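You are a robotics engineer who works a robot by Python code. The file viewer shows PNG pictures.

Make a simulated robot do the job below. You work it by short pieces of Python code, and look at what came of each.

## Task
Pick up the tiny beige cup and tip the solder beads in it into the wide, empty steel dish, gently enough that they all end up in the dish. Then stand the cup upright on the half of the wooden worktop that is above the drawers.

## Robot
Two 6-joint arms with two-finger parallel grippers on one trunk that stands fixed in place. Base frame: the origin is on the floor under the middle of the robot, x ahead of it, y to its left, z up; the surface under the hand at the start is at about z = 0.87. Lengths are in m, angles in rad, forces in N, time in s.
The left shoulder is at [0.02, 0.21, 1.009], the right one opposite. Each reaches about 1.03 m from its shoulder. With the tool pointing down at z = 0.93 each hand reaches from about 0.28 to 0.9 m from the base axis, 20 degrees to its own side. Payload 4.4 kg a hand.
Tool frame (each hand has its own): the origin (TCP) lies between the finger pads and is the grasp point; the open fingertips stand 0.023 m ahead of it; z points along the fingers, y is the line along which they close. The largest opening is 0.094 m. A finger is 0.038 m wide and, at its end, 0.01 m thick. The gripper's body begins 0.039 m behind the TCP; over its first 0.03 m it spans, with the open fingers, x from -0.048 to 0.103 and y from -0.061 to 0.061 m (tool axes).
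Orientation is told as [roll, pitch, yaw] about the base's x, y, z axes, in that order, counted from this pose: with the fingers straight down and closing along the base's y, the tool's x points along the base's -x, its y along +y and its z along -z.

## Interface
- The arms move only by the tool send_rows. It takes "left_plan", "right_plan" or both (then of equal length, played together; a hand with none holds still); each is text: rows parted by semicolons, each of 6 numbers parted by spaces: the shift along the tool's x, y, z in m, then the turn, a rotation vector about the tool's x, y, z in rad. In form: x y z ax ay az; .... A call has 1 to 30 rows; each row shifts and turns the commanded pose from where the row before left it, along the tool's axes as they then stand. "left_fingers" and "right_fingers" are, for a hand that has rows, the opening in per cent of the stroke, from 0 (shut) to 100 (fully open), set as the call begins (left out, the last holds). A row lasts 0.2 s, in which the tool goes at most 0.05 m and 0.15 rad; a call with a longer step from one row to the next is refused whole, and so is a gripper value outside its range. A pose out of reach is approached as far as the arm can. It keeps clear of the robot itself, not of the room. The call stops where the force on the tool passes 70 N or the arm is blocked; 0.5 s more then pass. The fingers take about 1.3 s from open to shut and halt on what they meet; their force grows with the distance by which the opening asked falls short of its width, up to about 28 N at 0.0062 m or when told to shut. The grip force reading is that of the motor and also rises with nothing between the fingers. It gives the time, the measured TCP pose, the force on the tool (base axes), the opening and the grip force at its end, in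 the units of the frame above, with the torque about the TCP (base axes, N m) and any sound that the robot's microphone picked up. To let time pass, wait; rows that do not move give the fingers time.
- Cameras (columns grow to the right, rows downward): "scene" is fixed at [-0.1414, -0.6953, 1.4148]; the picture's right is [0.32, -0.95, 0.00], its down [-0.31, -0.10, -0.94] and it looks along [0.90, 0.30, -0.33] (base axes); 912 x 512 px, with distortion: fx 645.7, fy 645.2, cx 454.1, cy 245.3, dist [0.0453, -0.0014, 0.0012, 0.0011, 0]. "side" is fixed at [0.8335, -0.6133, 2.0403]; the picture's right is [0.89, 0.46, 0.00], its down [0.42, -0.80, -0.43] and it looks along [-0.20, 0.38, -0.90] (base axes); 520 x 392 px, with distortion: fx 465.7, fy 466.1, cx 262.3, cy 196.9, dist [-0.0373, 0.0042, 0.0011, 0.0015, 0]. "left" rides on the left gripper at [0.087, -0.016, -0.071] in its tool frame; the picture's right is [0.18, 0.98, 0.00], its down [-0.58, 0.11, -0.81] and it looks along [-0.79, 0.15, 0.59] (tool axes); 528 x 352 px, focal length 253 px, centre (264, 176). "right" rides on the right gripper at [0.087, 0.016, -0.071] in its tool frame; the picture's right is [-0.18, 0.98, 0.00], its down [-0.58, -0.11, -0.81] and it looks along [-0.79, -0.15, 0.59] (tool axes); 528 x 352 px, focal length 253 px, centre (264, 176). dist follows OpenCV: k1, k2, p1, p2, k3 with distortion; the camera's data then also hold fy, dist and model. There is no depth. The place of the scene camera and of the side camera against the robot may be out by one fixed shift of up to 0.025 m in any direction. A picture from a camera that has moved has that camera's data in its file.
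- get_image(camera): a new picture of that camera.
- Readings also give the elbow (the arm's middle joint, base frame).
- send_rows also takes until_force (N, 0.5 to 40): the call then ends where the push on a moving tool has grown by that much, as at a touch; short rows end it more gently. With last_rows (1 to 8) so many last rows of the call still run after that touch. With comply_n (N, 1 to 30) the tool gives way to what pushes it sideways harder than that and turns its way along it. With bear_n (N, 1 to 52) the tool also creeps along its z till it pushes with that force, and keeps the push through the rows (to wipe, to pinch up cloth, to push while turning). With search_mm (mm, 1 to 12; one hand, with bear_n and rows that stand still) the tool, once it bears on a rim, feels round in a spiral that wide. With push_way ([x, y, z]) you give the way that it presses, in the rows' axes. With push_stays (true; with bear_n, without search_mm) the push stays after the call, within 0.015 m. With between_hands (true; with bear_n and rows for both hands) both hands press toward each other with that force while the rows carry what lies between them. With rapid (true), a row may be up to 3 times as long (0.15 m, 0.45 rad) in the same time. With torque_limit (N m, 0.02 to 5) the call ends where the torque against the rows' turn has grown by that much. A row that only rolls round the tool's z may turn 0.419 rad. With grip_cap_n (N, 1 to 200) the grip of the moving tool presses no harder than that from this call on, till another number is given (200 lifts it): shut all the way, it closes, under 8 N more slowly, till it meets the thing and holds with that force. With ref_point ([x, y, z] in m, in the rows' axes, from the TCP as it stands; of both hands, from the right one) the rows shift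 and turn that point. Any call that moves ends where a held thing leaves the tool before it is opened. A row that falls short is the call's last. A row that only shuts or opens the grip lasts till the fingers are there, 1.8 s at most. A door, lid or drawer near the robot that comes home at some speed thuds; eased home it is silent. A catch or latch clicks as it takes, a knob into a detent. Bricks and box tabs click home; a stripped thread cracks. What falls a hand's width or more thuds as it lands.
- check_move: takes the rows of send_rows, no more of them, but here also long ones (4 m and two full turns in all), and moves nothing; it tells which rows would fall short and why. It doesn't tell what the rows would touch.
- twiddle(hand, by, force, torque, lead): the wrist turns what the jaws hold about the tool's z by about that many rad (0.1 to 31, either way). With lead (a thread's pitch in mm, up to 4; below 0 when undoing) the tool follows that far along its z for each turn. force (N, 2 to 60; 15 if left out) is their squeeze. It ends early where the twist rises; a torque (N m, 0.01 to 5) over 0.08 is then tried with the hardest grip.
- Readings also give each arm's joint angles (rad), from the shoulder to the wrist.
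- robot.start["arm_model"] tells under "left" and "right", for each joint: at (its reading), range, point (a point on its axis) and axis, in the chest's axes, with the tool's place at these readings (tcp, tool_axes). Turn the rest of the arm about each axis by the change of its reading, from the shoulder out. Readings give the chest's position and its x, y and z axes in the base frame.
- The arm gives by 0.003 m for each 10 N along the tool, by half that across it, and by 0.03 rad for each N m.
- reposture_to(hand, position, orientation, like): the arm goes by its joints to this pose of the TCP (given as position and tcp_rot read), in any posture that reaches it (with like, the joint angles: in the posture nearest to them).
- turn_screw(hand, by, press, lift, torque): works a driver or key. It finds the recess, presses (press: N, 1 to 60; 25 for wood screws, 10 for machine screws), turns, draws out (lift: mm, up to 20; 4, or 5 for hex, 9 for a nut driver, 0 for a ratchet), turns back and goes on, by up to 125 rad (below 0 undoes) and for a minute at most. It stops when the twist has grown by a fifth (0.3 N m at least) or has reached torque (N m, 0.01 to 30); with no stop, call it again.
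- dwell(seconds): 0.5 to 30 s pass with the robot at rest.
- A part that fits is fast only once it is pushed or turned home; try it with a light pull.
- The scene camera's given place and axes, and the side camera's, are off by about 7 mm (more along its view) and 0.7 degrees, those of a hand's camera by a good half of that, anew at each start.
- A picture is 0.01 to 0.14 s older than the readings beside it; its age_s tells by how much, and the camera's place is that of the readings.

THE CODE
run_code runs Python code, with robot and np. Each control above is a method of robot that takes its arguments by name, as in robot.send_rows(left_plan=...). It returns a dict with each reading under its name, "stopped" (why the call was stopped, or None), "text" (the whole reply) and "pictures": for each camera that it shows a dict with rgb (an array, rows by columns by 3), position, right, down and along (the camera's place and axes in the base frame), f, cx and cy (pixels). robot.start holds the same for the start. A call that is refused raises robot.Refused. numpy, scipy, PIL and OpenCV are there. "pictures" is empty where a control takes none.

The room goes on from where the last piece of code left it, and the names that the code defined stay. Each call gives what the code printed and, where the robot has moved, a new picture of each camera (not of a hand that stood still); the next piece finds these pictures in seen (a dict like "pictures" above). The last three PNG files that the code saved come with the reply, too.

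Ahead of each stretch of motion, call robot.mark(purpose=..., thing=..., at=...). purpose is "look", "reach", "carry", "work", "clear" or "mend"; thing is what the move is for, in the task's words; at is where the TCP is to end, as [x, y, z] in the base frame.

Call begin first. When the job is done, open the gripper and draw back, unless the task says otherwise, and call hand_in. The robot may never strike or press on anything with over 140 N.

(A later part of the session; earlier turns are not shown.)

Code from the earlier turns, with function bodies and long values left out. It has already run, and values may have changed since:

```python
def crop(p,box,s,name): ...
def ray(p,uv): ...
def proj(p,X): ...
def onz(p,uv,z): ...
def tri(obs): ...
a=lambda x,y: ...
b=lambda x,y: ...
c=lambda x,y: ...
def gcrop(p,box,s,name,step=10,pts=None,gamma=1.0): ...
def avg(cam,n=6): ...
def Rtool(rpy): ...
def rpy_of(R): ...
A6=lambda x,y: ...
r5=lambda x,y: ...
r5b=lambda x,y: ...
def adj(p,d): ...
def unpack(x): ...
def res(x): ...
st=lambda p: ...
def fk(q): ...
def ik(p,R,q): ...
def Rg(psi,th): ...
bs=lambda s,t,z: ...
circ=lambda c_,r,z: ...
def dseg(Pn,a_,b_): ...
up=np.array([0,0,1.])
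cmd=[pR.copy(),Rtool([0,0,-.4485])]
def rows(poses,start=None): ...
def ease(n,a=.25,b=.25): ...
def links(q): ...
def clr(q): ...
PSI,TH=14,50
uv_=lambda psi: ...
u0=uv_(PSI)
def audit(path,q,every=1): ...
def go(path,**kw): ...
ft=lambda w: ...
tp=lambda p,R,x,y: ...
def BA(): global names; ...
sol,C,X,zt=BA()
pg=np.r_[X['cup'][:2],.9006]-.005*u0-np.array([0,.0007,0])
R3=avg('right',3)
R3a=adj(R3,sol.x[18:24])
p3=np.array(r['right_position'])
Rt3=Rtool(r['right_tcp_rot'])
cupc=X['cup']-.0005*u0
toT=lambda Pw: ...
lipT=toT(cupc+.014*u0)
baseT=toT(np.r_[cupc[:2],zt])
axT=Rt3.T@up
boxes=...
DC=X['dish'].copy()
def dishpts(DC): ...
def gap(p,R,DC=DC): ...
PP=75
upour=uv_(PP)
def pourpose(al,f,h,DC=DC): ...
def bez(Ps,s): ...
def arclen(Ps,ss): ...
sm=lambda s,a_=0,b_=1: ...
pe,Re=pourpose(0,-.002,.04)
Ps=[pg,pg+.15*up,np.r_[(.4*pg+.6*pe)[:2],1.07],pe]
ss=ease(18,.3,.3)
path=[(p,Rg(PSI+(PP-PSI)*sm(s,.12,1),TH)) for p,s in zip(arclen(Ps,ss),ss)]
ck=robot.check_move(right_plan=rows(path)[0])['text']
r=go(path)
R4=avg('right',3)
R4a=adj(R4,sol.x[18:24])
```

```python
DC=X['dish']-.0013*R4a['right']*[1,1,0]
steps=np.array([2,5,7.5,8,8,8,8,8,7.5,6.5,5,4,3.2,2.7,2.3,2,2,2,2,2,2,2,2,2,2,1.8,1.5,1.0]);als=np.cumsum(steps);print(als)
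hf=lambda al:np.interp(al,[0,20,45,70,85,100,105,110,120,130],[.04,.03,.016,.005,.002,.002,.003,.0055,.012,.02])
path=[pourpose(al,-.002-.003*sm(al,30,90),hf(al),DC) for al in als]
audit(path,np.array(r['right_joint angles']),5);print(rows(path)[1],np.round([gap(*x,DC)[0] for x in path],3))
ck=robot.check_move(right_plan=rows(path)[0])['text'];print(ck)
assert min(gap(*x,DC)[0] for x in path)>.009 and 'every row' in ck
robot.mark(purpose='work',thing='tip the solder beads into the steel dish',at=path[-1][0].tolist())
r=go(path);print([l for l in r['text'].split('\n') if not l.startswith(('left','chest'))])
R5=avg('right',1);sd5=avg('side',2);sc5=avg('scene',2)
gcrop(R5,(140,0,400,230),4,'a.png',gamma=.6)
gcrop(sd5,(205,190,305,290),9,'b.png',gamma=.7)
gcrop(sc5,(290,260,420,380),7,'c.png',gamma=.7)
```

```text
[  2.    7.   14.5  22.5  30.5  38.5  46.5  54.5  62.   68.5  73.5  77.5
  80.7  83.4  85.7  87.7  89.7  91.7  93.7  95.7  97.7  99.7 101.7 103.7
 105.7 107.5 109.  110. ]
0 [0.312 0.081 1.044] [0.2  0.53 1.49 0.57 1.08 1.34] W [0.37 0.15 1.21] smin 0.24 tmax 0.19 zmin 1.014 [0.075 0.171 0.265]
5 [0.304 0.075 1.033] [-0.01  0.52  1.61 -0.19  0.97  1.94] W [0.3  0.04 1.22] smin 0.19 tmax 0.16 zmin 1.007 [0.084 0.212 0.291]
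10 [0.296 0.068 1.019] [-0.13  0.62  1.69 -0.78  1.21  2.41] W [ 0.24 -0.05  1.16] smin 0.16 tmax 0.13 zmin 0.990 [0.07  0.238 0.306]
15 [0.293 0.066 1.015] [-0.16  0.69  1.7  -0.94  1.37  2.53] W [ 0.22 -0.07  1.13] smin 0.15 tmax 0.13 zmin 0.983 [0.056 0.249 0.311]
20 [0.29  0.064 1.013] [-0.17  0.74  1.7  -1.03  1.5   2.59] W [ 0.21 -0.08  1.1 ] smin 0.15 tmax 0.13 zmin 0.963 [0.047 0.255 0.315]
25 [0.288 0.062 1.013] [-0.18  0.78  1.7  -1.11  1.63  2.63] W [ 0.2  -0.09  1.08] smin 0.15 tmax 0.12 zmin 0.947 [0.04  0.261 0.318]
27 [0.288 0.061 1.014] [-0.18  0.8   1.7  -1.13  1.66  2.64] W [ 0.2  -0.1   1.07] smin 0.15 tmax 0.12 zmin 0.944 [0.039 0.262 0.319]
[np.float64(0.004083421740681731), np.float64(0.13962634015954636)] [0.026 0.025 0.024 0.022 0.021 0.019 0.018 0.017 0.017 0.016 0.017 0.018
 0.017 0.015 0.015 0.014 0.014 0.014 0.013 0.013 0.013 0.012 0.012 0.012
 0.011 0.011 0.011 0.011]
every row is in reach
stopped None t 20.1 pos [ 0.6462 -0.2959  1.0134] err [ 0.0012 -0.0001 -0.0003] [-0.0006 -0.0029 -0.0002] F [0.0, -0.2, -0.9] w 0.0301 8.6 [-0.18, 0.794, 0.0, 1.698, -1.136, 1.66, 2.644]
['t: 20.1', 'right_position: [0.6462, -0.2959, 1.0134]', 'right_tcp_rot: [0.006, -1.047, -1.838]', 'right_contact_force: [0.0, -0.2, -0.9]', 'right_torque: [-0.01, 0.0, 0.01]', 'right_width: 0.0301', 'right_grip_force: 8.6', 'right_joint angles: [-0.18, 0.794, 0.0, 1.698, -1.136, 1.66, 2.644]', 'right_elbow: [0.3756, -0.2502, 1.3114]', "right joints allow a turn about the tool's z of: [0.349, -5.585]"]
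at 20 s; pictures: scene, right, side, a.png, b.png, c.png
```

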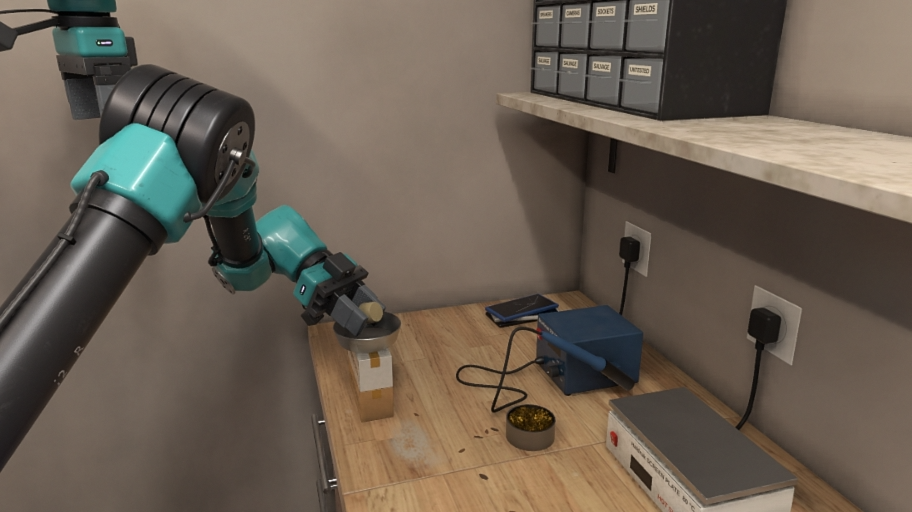

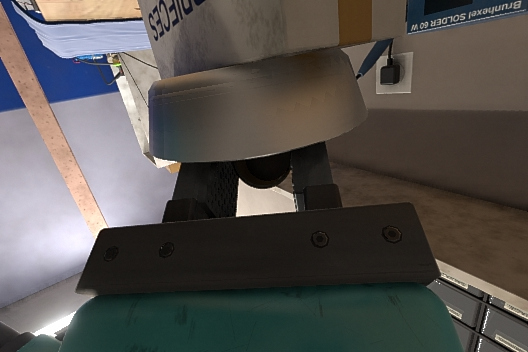

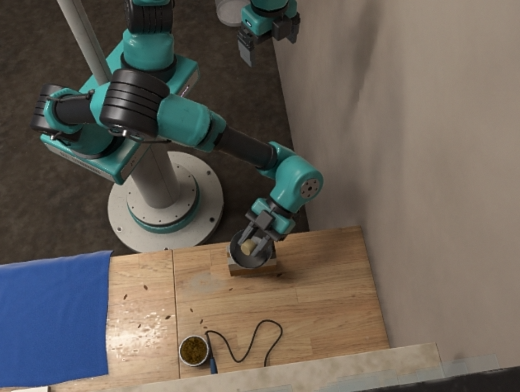

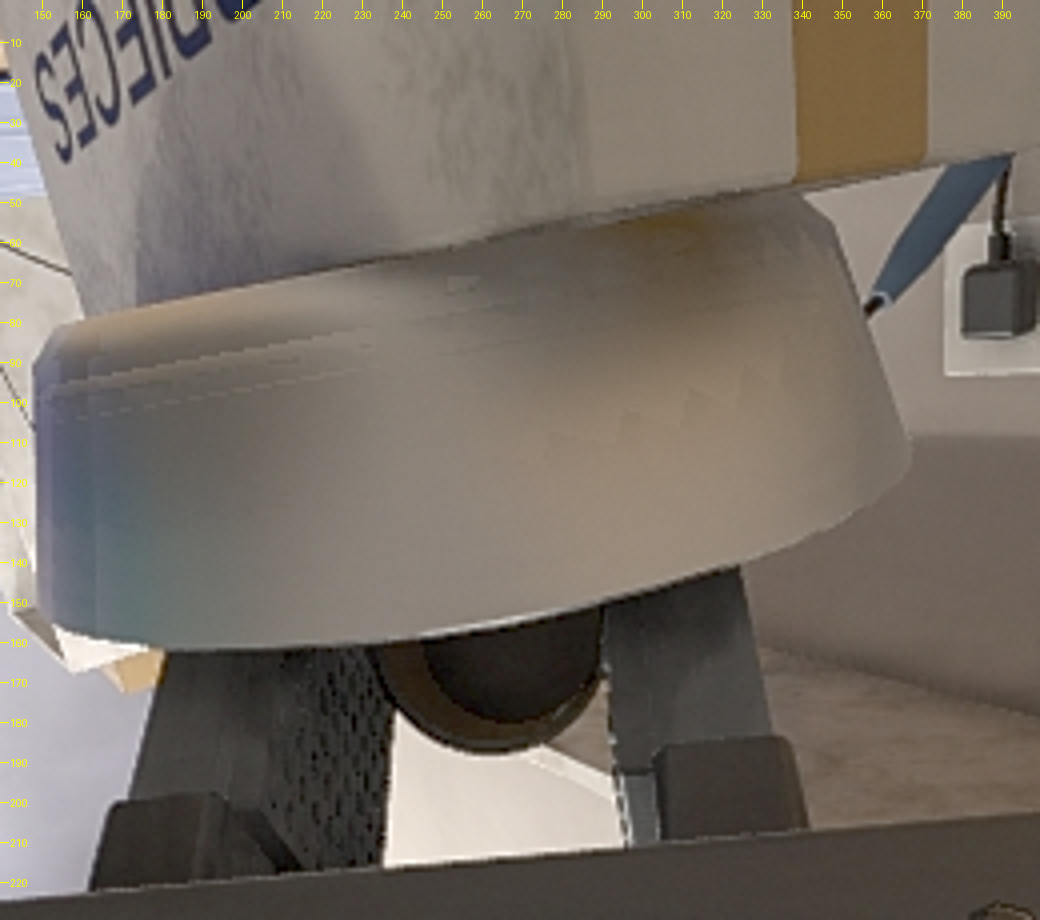

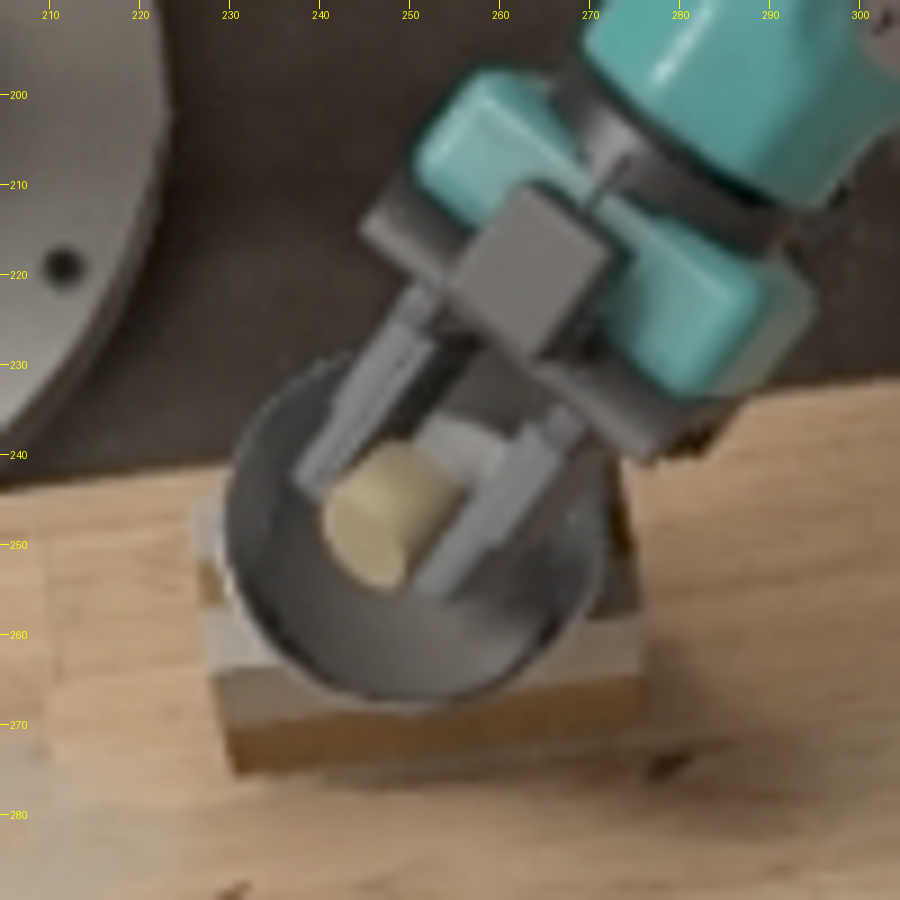

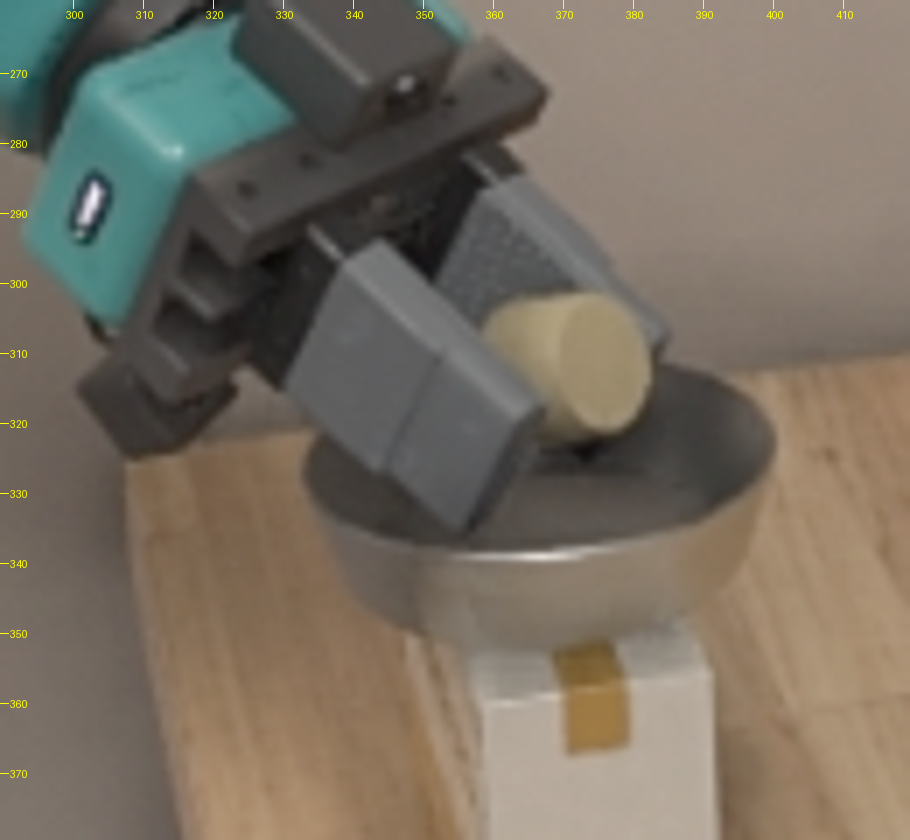

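```python
L5=avg('left',3);sd5=avg('side',5);sc5=avg('scene',3)
gcrop(L5,(60,40,130,110),12,'a.png',gamma=.7)
gcrop(sd5,(220,220,280,280),15,'b.png',gamma=.6)
gcrop(sc5,(325,290,410,360),11,'c.png',gamma=.6)
```

```text
at 20 s; pictures: a.png, b.png, c.png
```

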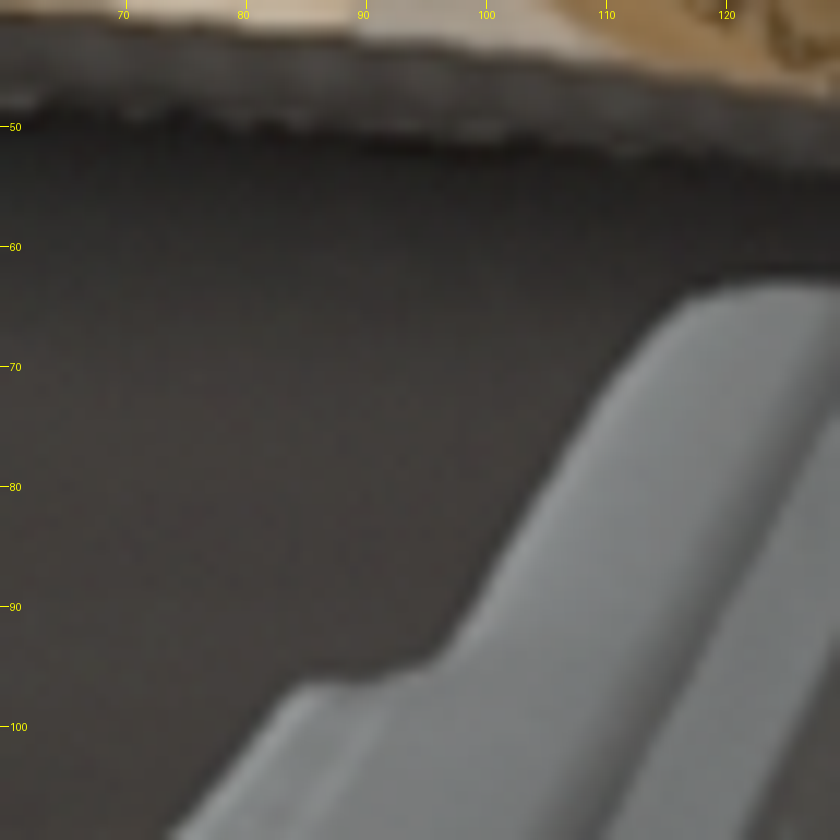

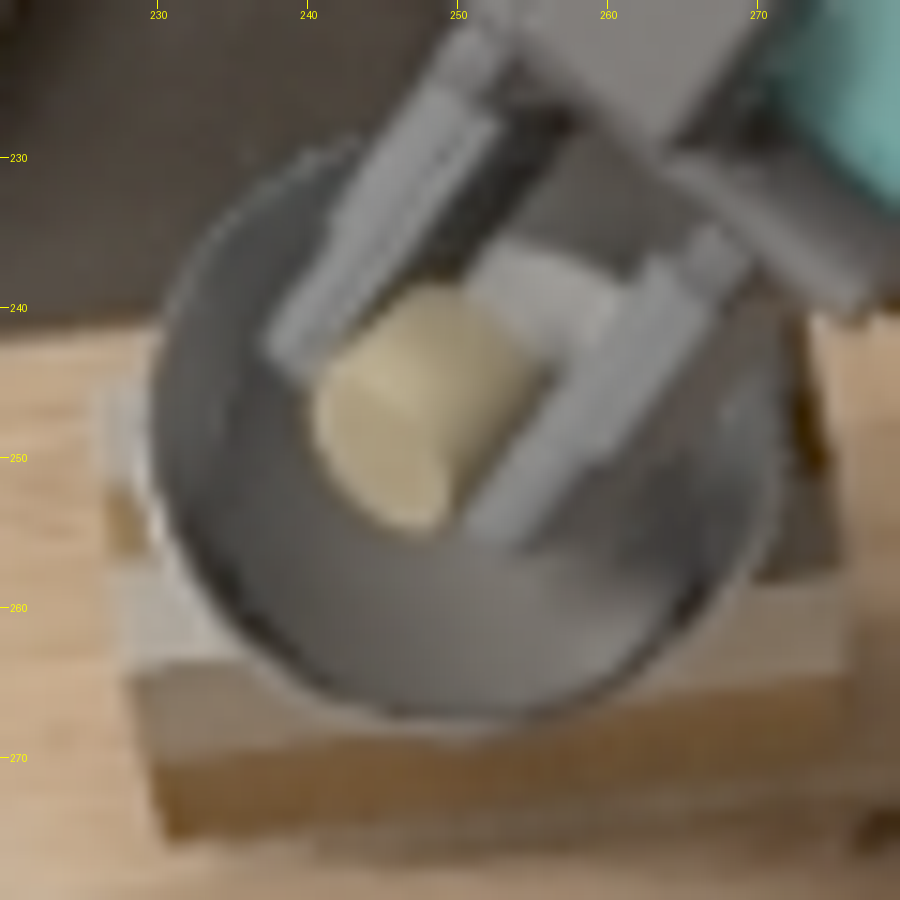

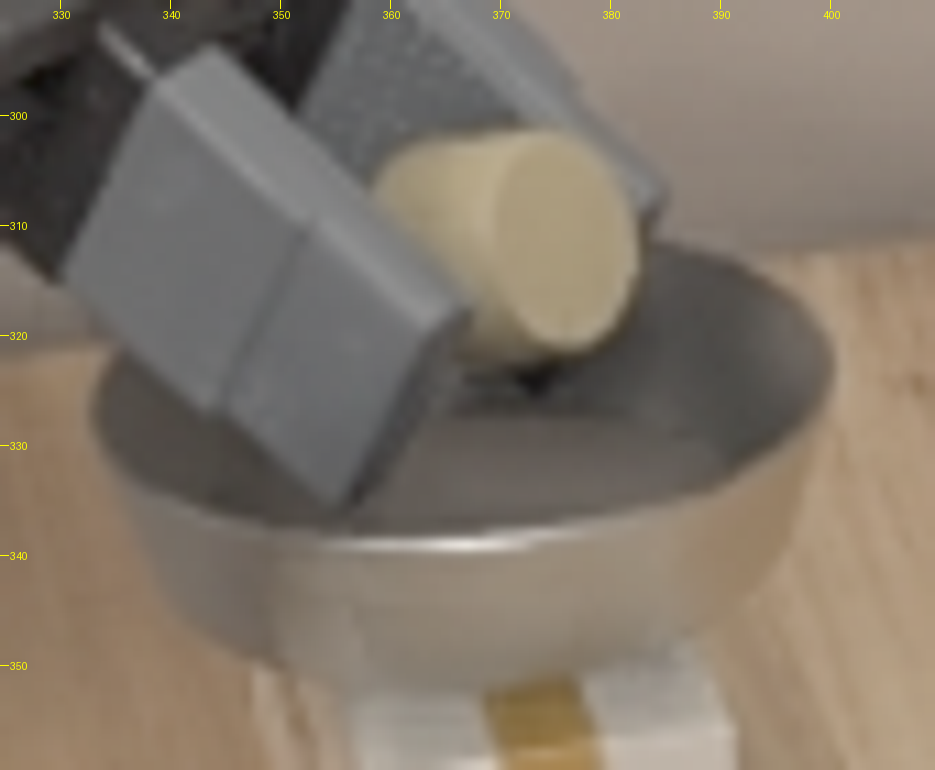

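```python
path=[pourpose(110,-.005,.0055+.009*s,DC) for s in(.25,.75,1)]
robot.mark(purpose='work',thing='tip the solder beads into the steel dish',at=path[-1][0].tolist())
r=go(path)
R6=avg('right',3);sd6=avg('side',3);sc6=avg('scene',2)
gcrop(R6,(200,100,330,210),8,'a.png',gamma=.45)
gcrop(sd6,(220,220,280,280),15,'b.png',gamma=.6)
gcrop(sc6,(325,290,410,360),11,'c.png',gamma=.6)
```

```text
stopped None t 21.0 pos [ 0.644  -0.2972  1.0235] err [-0.001  -0.0014  0.0008] [ 0.0005 -0.0027  0.0009] F [0.0, 1.1, -0.1] w 0.0301 8.8 [-0.183, 0.784, 0.0, 1.695, -1.133, 1.669, 2.63]
at 21 s; pictures: scene, right, side, a.png, b.png, c.png
```

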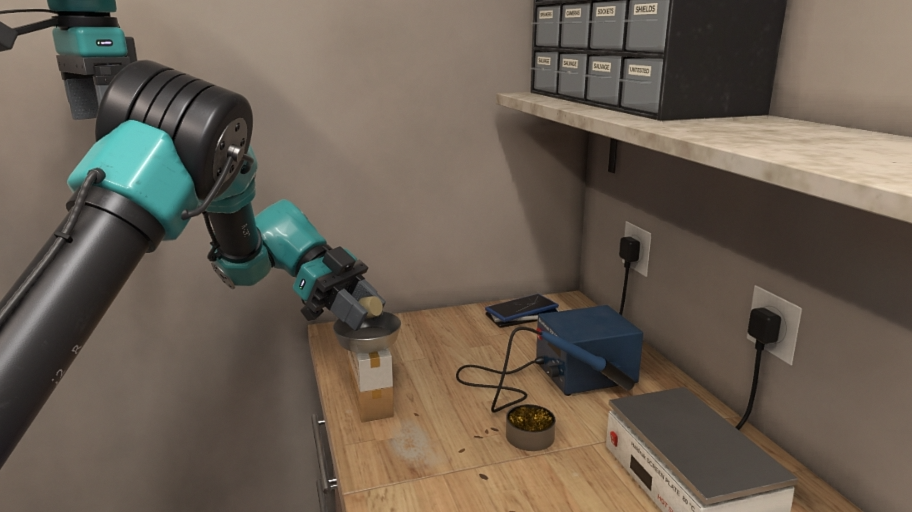

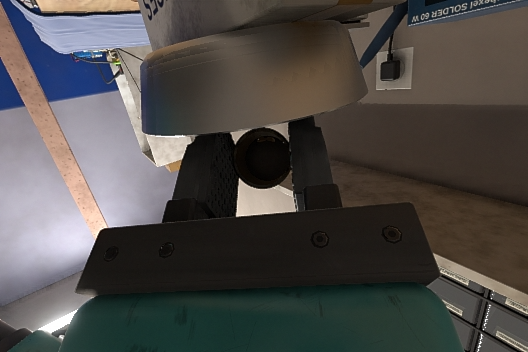

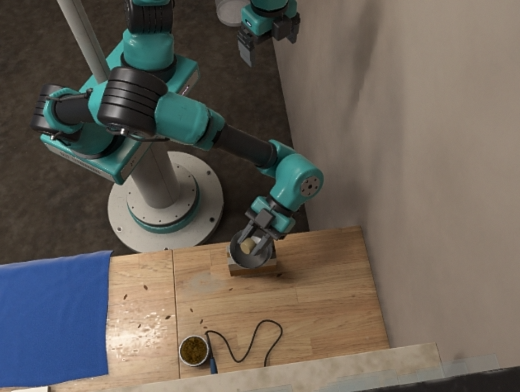

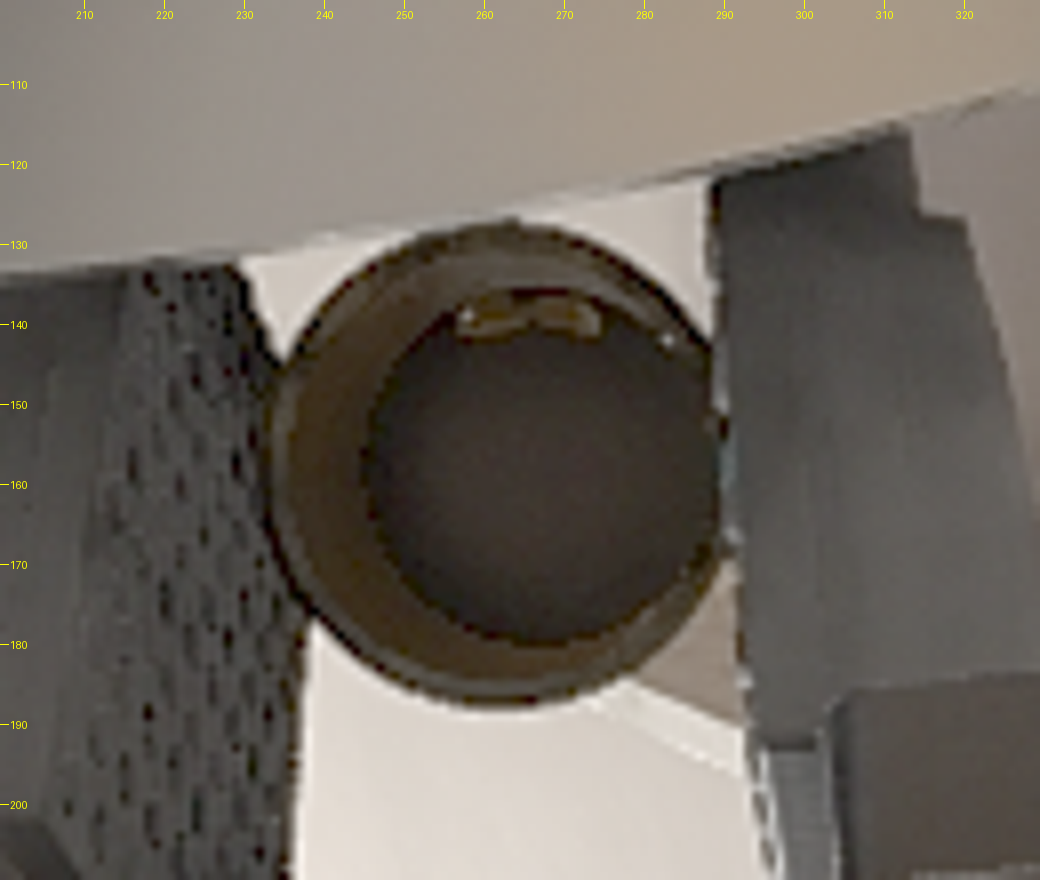

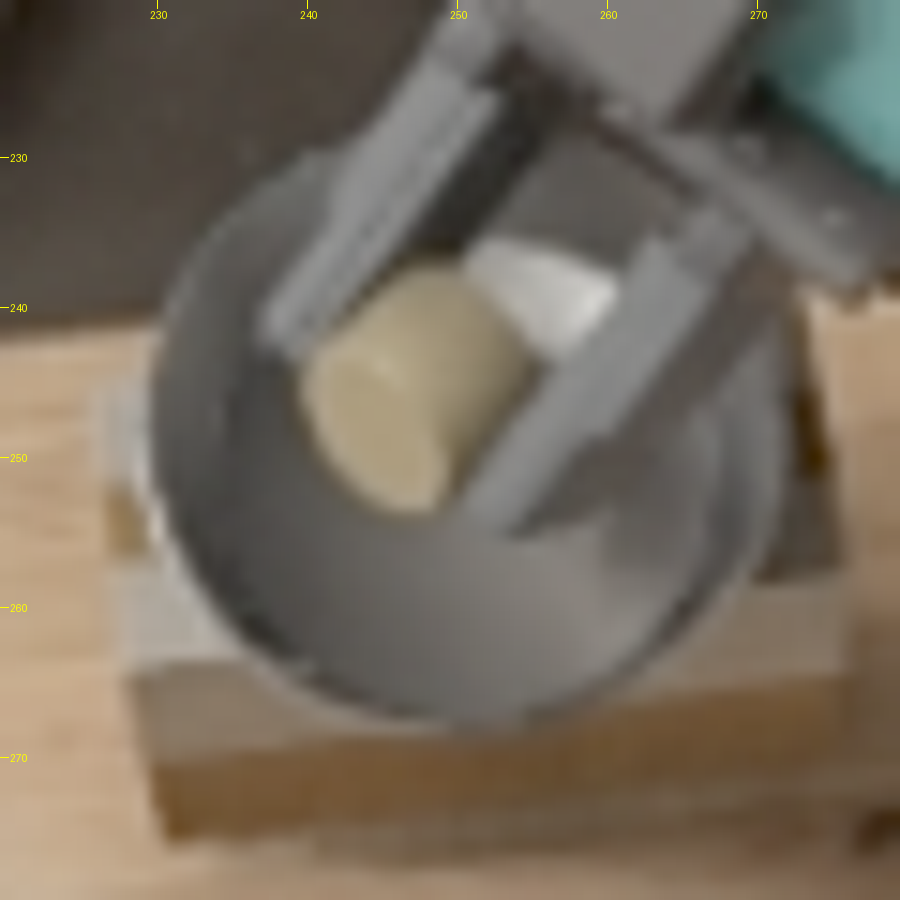

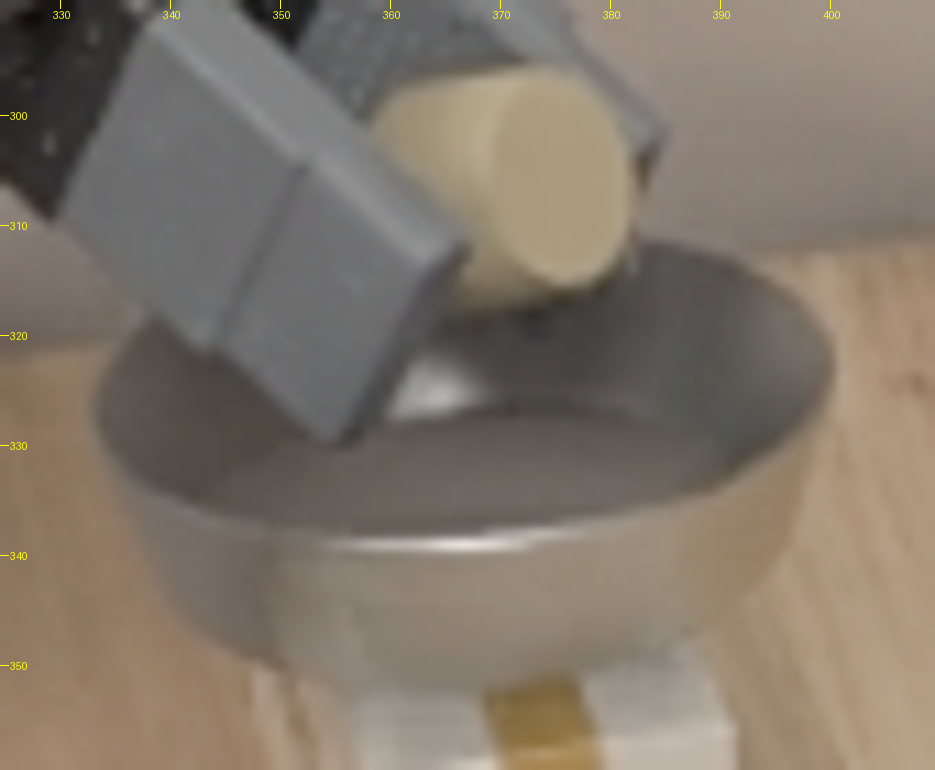

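```python
boxes=boxes[:4]+[((-.021,-.034,-.039),(.021,.034,-.027)),((-.048,-.061,-.1),(.029,.061,-.039)),((.07,-.004,-.108),(.125,.04,-.054)),((0,-.008,-.125),(.09,.03,-.07))]
boxpts=np.array([bs(s,t,z) for s in np.linspace(.236,.357,13) for t in np.linspace(.044,.095,6) for z in np.linspace(.87,.97,11)])
_dp=dishpts
def dishpts(DC): return np.r_[_dp(DC),boxpts]
als=110+22*ease(17,.15,.15)
path=[pourpose(al,-.005,np.interp(al,[110,123,132],[.0145,.0145,.0195]),DC) for al in als]
audit(path,np.array(r['right_joint angles']),8);print([(round(gap(*x,DC)[0],4),gap(*x,DC)[1]) for x in path])
ck=robot.check_move(right_plan=rows(path)[0])['text'];print(ck)
assert min(gap(*x,DC)[0] for x in path)>.0065 and 'every row' in ck
robot.mark(purpose='work',thing='tip the solder beads into the steel dish',at=path[-1][0].tolist())
r=go(path);print([l for l in r['text'].split('\n') if not l.startswith(('left','chest'))])
R6=avg('right',2);sd6=avg('side',3);sc6=avg('scene',2)
gcrop(R6,(200,100,330,230),7,'a.png',gamma=.45)
gcrop(sd6,(220,220,280,280),15,'b.png',gamma=.6)
gcrop(sc6,(325,290,410,360),11,'c.png',gamma=.6)
```

```text
0 [0.288 0.061 1.023] [-0.18  0.79  1.69 -1.13  1.68  2.63] W [ 0.2  -0.1   1.08] smin 0.15 tmax 0.12 zmin 0.952 [0.047 0.264 0.321]
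8 [0.286 0.06  1.019] [-0.18  0.85  1.69 -1.22  1.82  2.67] W [ 0.19 -0.1   1.04] smin 0.16 tmax 0.12 zmin 0.934 [0.037 0.267 0.322]
16 [0.284 0.059 1.021] [-0.17  0.89  1.69 -1.3   1.96  2.69] W [ 0.19 -0.11  1.01] smin 0.17 tmax 0.12 zmin 0.924 [0.032 0.269 0.323]
[(np.float64(0.0172), 2), (np.float64(0.0168), 2), (np.float64(0.0162), 2), (np.float64(0.0157), 2), (np.float64(0.0151), 2), (np.float64(0.0144), 2), (np.float64(0.0136), 2), (np.float64(0.0129), 2), (np.float64(0.012), 2), (np.float64(0.0113), 2), (np.float64(0.0112), 2), (np.float64(0.0111), 2), (np.float64(0.0105), 5), (np.float64(0.0098), 5), (np.float64(0.0091), 5), (np.float64(0.0086), 5), (np.float64(0.0084), 5)]
every row is in reach
stopped None t 24.7 pos [ 0.6464 -0.293   1.0209] err [ 0.0003 -0.0012  0.0002] [ 0.0027 -0.0021  0.0015] F [-0.9, -0.5, -0.2] w 0.0301 8.3 [-0.168, 0.89, 0.0, 1.696, -1.302, 1.96, 2.688]
['t: 24.7', 'right_position: [0.6464, -0.293, 1.0209]', 'right_tcp_rot: [0.009, -1.428, -1.84]', 'right_contact_force: [-0.9, -0.5, -0.2]', 'right_torque: [-0.01, -0.03, 0.03]', 'right_width: 0.0301', 'right_grip_force: 8.3', 'right_joint angles: [-0.168, 0.89, 0.0, 1.696, -1.302, 1.96, 2.688]', 'right_elbow: [0.4044, -0.24, 1.2776]', "right joints allow a turn about the tool's z of: [0.175, -5.585]"]
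at 25 s; pictures: scene, right, side, a.png, b.png, c.png
```

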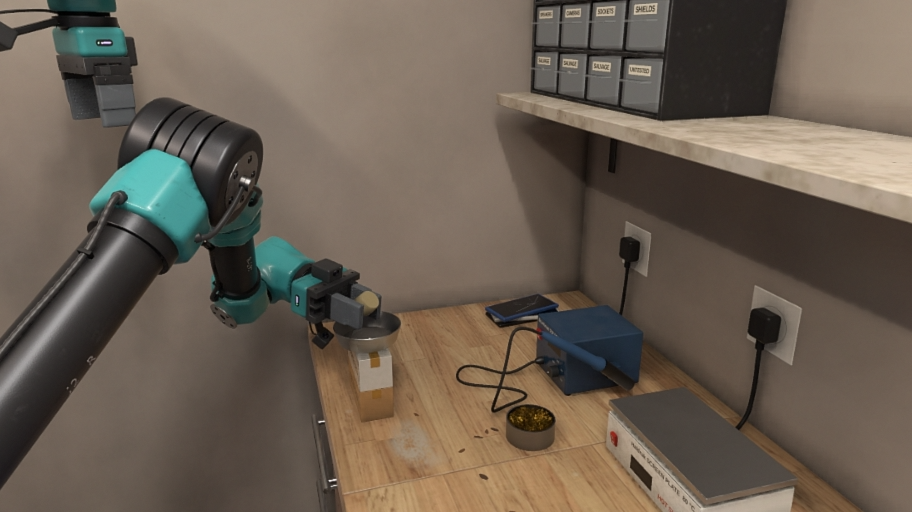

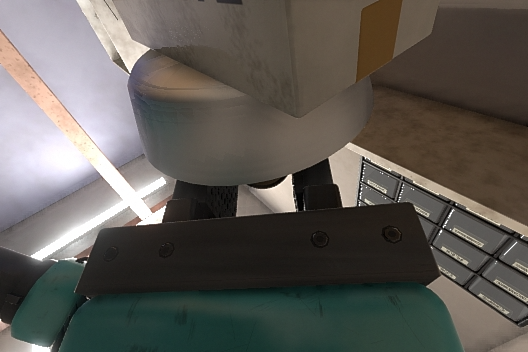

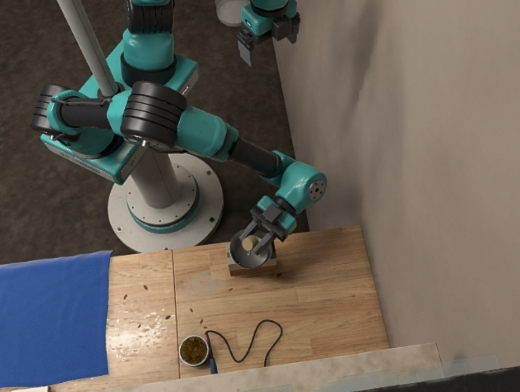

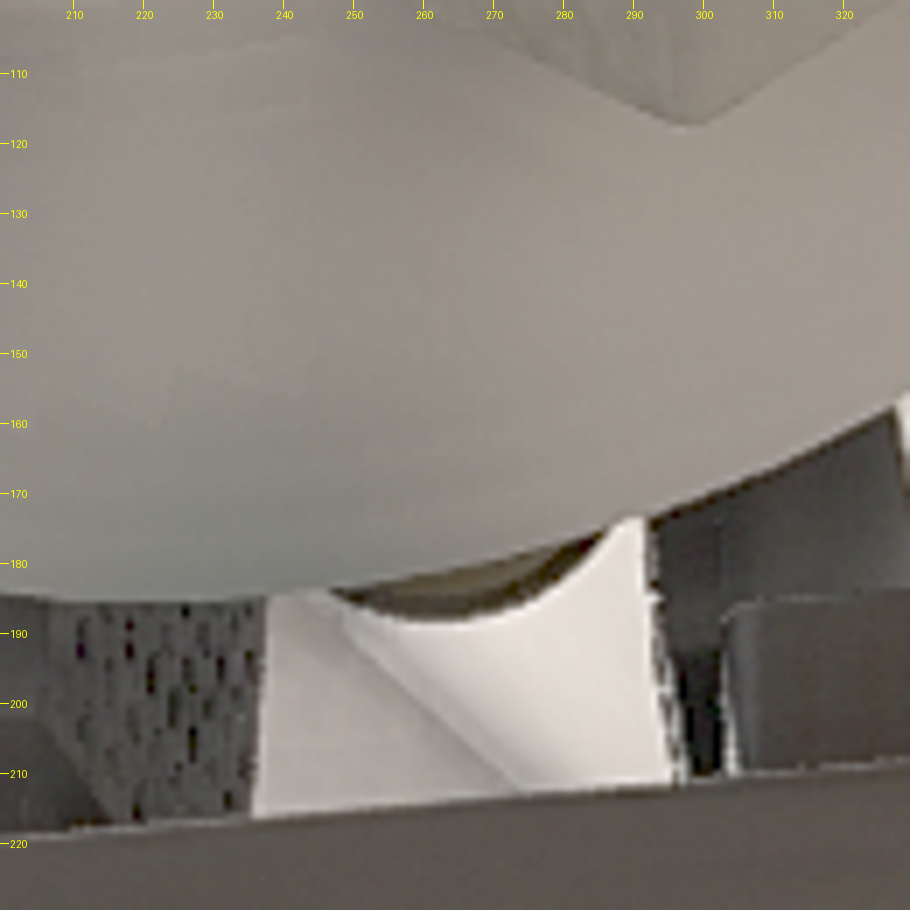

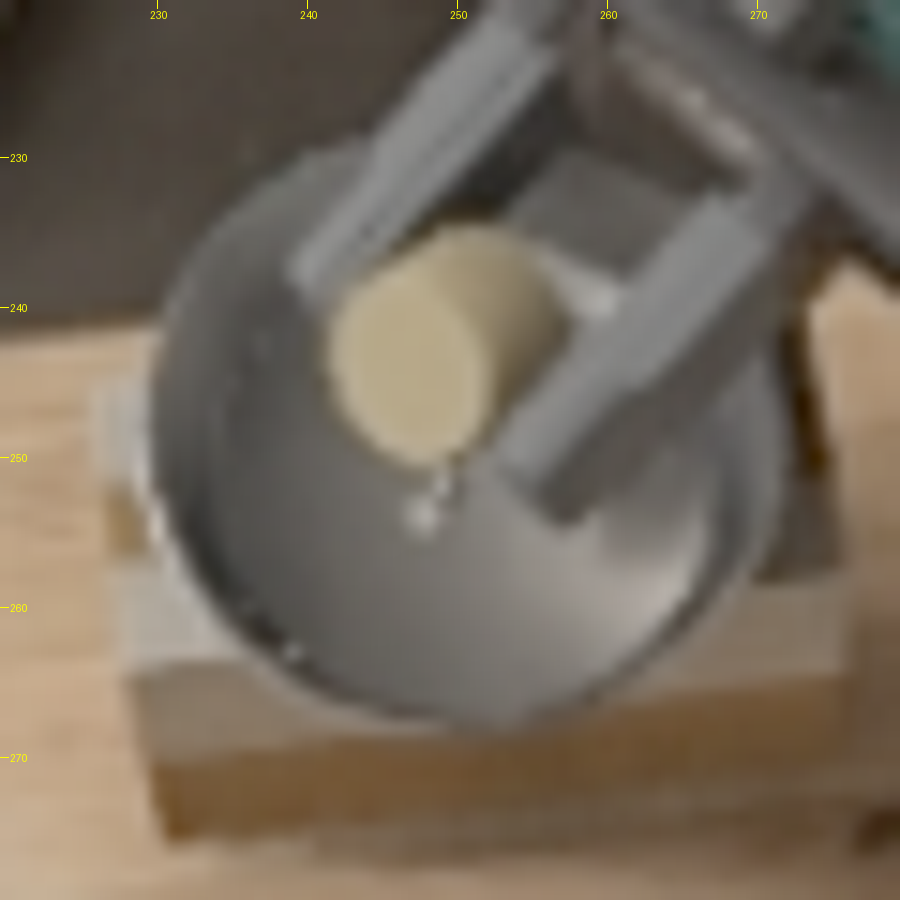

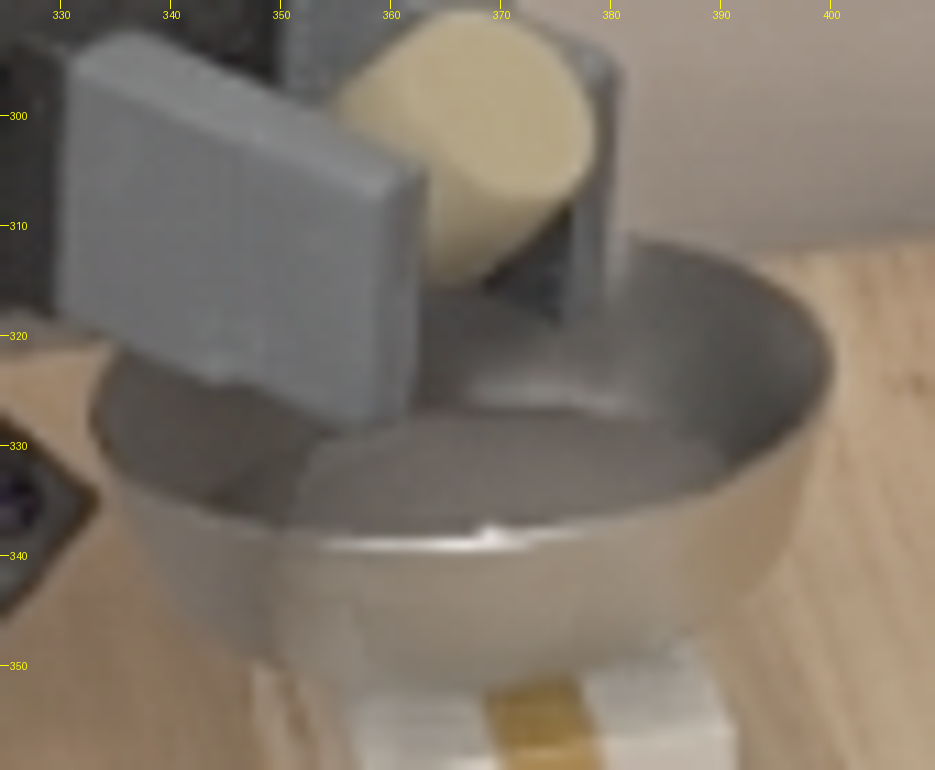

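```python
pa=cmd[0].copy();pend=pg+.008*up
Ps=[pa,pa+.06*up-.02*upour,np.r_[pg[:2],1.07],np.r_[pg[:2],1.0],pend]
N=30;tt=np.arange(1,N+1)/N
alv=132*(1-np.r_[ease(21,.18,.25),np.ones(N-21)])
sp=np.interp(tt,[0,.12,.35,.55,.8,1],[0,.3,.45,1,1,0]);sp=(sp+np.r_[0,sp[:-1]])/2;ss=np.cumsum(sp)/sp.sum()
path=[(p,Rg(PP+(PSI-PP)*sm(t,.25,.88),TH-al)) for p,t,al in zip(arclen(Ps,ss),tt,alv)]
audit(path,np.array(r['right_joint angles']),2);print(rows(path)[1],np.round([gap(*x,DC)[0] for x in path],3))
ck=robot.check_move(right_plan=rows(path)[0])['text'];print(ck)
g=np.array([gap(*x,DC)[0] for x in path])
assert g.min()>.008 and g[4:].min()>.018 and 'every row' in ck
robot.mark(purpose='carry',thing='tiny beige cup',at=pg.tolist())
r=go(path)
R7=avg('right',3);sd7=avg('side',3);sc7=avg('scene',2);L7=avg('left',3)
gcrop(R7,(180,70,360,230),6,'a.png',gamma=.5)
gcrop(sd7,(220,220,280,280),15,'b.png',gamma=.6)
gcrop(L7,(60,40,130,110),12,'c.png',gamma=.7)
```

```text
0 [0.285 0.059 1.021] [-0.17  0.88  1.69 -1.29  1.94  2.68] W [ 0.19 -0.11  1.02] smin 0.16 tmax 0.12 zmin 0.926 [0.033 0.269 0.323]
2 [0.286 0.061 1.027] [-0.18  0.83  1.69 -1.21  1.81  2.65] W [ 0.19 -0.1   1.06] smin 0.15 tmax 0.12 zmin 0.944 [0.046 0.267 0.323]
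4 [0.285 0.068 1.036] [-0.18  0.76  1.66 -1.09  1.62  2.58] W [ 0.2  -0.08  1.11] smin 0.14 tmax 0.13 zmin 0.974 [0.065 0.261 0.318]
6 [0.283 0.079 1.044] [-0.17  0.7   1.62 -0.95  1.45  2.48] W [ 0.21 -0.06  1.15] smin 0.14 tmax 0.14 zmin 1.007 [0.081 0.251 0.308]
8 [0.278 0.092 1.049] [-0.13  0.66  1.54 -0.77  1.32  2.35] W [ 0.22 -0.02  1.19] smin 0.14 tmax 0.16 zmin 1.020 [0.092 0.238 0.295]
10 [0.272 0.107 1.053] [-0.08  0.64  1.45 -0.55  1.22  2.26] W [0.23 0.02 1.22] smin 0.14 tmax 0.18 zmin 1.027 [0.098 0.224 0.279]
12 [0.263 0.127 1.056] [-0.02  0.64  1.35 -0.31  1.14  2.19] W [0.24 0.07 1.24] smin 0.15 tmax 0.21 zmin 1.031 [0.102 0.208 0.257]
14 [0.251 0.154 1.055] [ 0.05  0.64  1.28 -0.07  1.02  2.15] W [0.27 0.12 1.24] smin 0.15 tmax 0.24 zmin 1.027 [0.107 0.191 0.231]
16 [0.236 0.185 1.05 ] [0.12 0.66 1.23 0.18 0.85 2.09] W [0.29 0.16 1.23] smin 0.16 tmax 0.26 zmin 1.020 [0.116 0.175 0.2  ]
18 [0.22  0.217 1.037] [0.17 0.7  1.2  0.4  0.67 2.01] W [0.3  0.19 1.21] smin 0.18 tmax 0.28 zmin 1.007 [0.126 0.155 0.168]
20 [0.206 0.244 1.015] [0.19 0.75 1.17 0.46 0.53 2.04] W [0.3  0.2  1.18] smin 0.16 tmax 0.31 zmin 0.986 [0.136 0.137 0.139]
22 [0.197 0.262 0.983] [0.19 0.8  1.16 0.4  0.41 2.16] W [0.28 0.2  1.14] smin 0.15 tmax 0.33 zmin 0.954 [0.134 0.122 0.115]
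24 [0.193 0.269 0.948] [0.2  0.85 1.18 0.37 0.31 2.22] W [0.27 0.19 1.1 ] smin 0.14 tmax 0.34 zmin 0.919 [0.12  0.105 0.104]
26 [0.193 0.27  0.923] [0.21 0.88 1.18 0.41 0.27 2.19] W [0.27 0.2  1.08] smin 0.14 tmax 0.34 zmin 0.893 [0.109 0.095 0.103]
28 [0.193 0.27  0.91 ] [0.21 0.89 1.17 0.44 0.27 2.15] W [0.27 0.2  1.07] smin 0.14 tmax 0.34 zmin 0.881 [0.104 0.092 0.103]
29 [0.193 0.27  0.909] [0.22 0.9  1.17 0.45 0.27 2.14] W [0.27 0.2  1.07] smin 0.14 tmax 0.34 zmin 0.879 [0.103 0.091 0.103]
[np.float64(0.018902985546434208), np.float64(0.153892215487699)] [0.01  0.014 0.019 0.023 0.022 0.021 0.021 0.023 0.026 0.027 0.026 0.026
 0.028 0.034 0.039 0.048 0.062 0.056 0.053 0.057 0.061 0.062 0.06  0.059
 0.062 0.067 0.072 0.075 0.077 0.078]
every row is in reach
Traceback (most recent call last):
  File "code22", line 13, in <module>
    r=go(path)
  File "code10", line 9, in go
    txt,mx=rows(path);assert mx[0]<=.05 and mx[1]<=.15,mx
                             ^^^^^^^^^^^^^^^^^^^^^^^^^
AssertionError: [np.float64(0.018902985546434208), np.float64(0.153892215487699)]
at 25 s; pictures: scene, side
```

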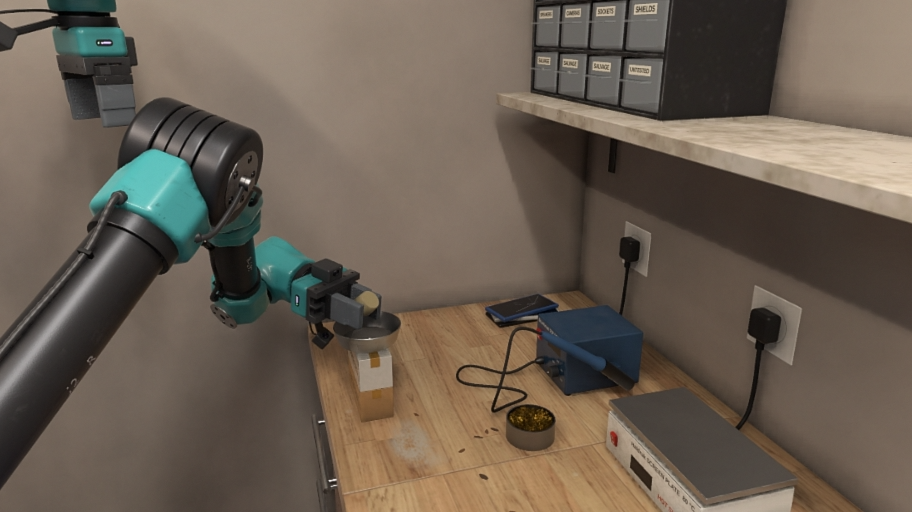

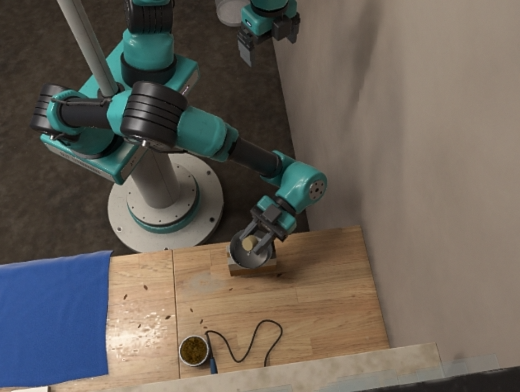

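```python
alv=132*(1-np.r_[ease(23,.18,.25),np.ones(N-23)])
path=[(p,Rg(PP+(PSI-PP)*sm(t,.25,.88),TH-al)) for p,t,al in zip(arclen(Ps,ss),tt,alv)]
audit(path,np.array(r['right_joint angles']),4)
ck=robot.check_move(right_plan=rows(path)[0])['text'];print(ck)
g=np.array([gap(*x,DC)[0] for x in path]);print(g.round(3),rows(path)[1])
assert g.min()>.008 and g[4:].min()>.018 and 'every row' in ck
robot.mark(purpose='carry',thing='tiny beige cup',at=pg.tolist())
r=go(path)
R7=avg('right',3);sd7=avg('side',3);sc7=avg('scene',2);L7=avg('left',3)
gcrop(R7,(180,70,360,230),6,'a.png',gamma=.5)
gcrop(sd7,(220,220,280,280),15,'b.png',gamma=.6)
gcrop(L7,(60,40,130,110),12,'c.png',gamma=.7)
```

```text
0 [0.285 0.059 1.021] [-0.17  0.89  1.69 -1.29  1.95  2.68] W [ 0.19 -0.11  1.02] smin 0.16 tmax 0.12 zmin 0.926 [0.033 0.269 0.323]
4 [0.285 0.068 1.036] [-0.18  0.77  1.66 -1.12  1.66  2.59] W [ 0.19 -0.09  1.1 ] smin 0.15 tmax 0.13 zmin 0.969 [0.063 0.261 0.318]
8 [0.278 0.092 1.049] [-0.14  0.68  1.55 -0.84  1.38  2.4 ] W [ 0.21 -0.03  1.18] smin 0.14 tmax 0.15 zmin 1.020 [0.09  0.241 0.297]
12 [0.263 0.127 1.056] [-0.05  0.66  1.35 -0.44  1.22  2.27] W [0.23 0.06 1.23] smin 0.14 tmax 0.20 zmin 1.031 [0.102 0.213 0.26 ]
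16 [0.236 0.185 1.05 ] [ 0.08  0.69  1.19 -0.04  0.97  2.26] W [0.26 0.14 1.23] smin 0.15 tmax 0.26 zmin 1.021 [0.119 0.184 0.204]
20 [0.206 0.244 1.015] [0.17 0.75 1.17 0.33 0.56 2.16] W [0.29 0.19 1.18] smin 0.15 tmax 0.31 zmin 0.985 [0.139 0.145 0.14 ]
24 [0.193 0.269 0.948] [0.2  0.85 1.18 0.37 0.31 2.22] W [0.27 0.19 1.1 ] smin 0.14 tmax 0.34 zmin 0.919 [0.12  0.105 0.104]
28 [0.193 0.27  0.91 ] [0.21 0.89 1.17 0.44 0.27 2.15] W [0.27 0.2  1.07] smin 0.14 tmax 0.34 zmin 0.881 [0.104 0.092 0.103]
29 [0.193 0.27  0.909] [0.22 0.9  1.17 0.45 0.27 2.14] W [0.27 0.2  1.07] smin 0.14 tmax 0.34 zmin 0.879 [0.103 0.091 0.103]
every row is in reach
[0.009 0.013 0.019 0.023 0.022 0.021 0.021 0.023 0.026 0.029 0.029 0.028
 0.03  0.035 0.041 0.048 0.061 0.066 0.06  0.06  0.063 0.063 0.06  0.059
 0.062 0.067 0.072 0.075 0.077 0.078] [np.float64(0.018902985546434204), np.float64(0.14553061346086155)]
stopped None t 31.0 pos [ 0.8425 -0.4115  0.9076] err [ 0.      0.0007 -0.001 ] [ 0.0055 -0.001   0.0004] F [0.0, -0.1, -0.2] w 0.0301 7.8 [0.216, 0.897, 0.0, 1.169, 0.456, 0.269, 2.136]
at 31 s; pictures: scene, right, side, a.png, b.png, c.png
```

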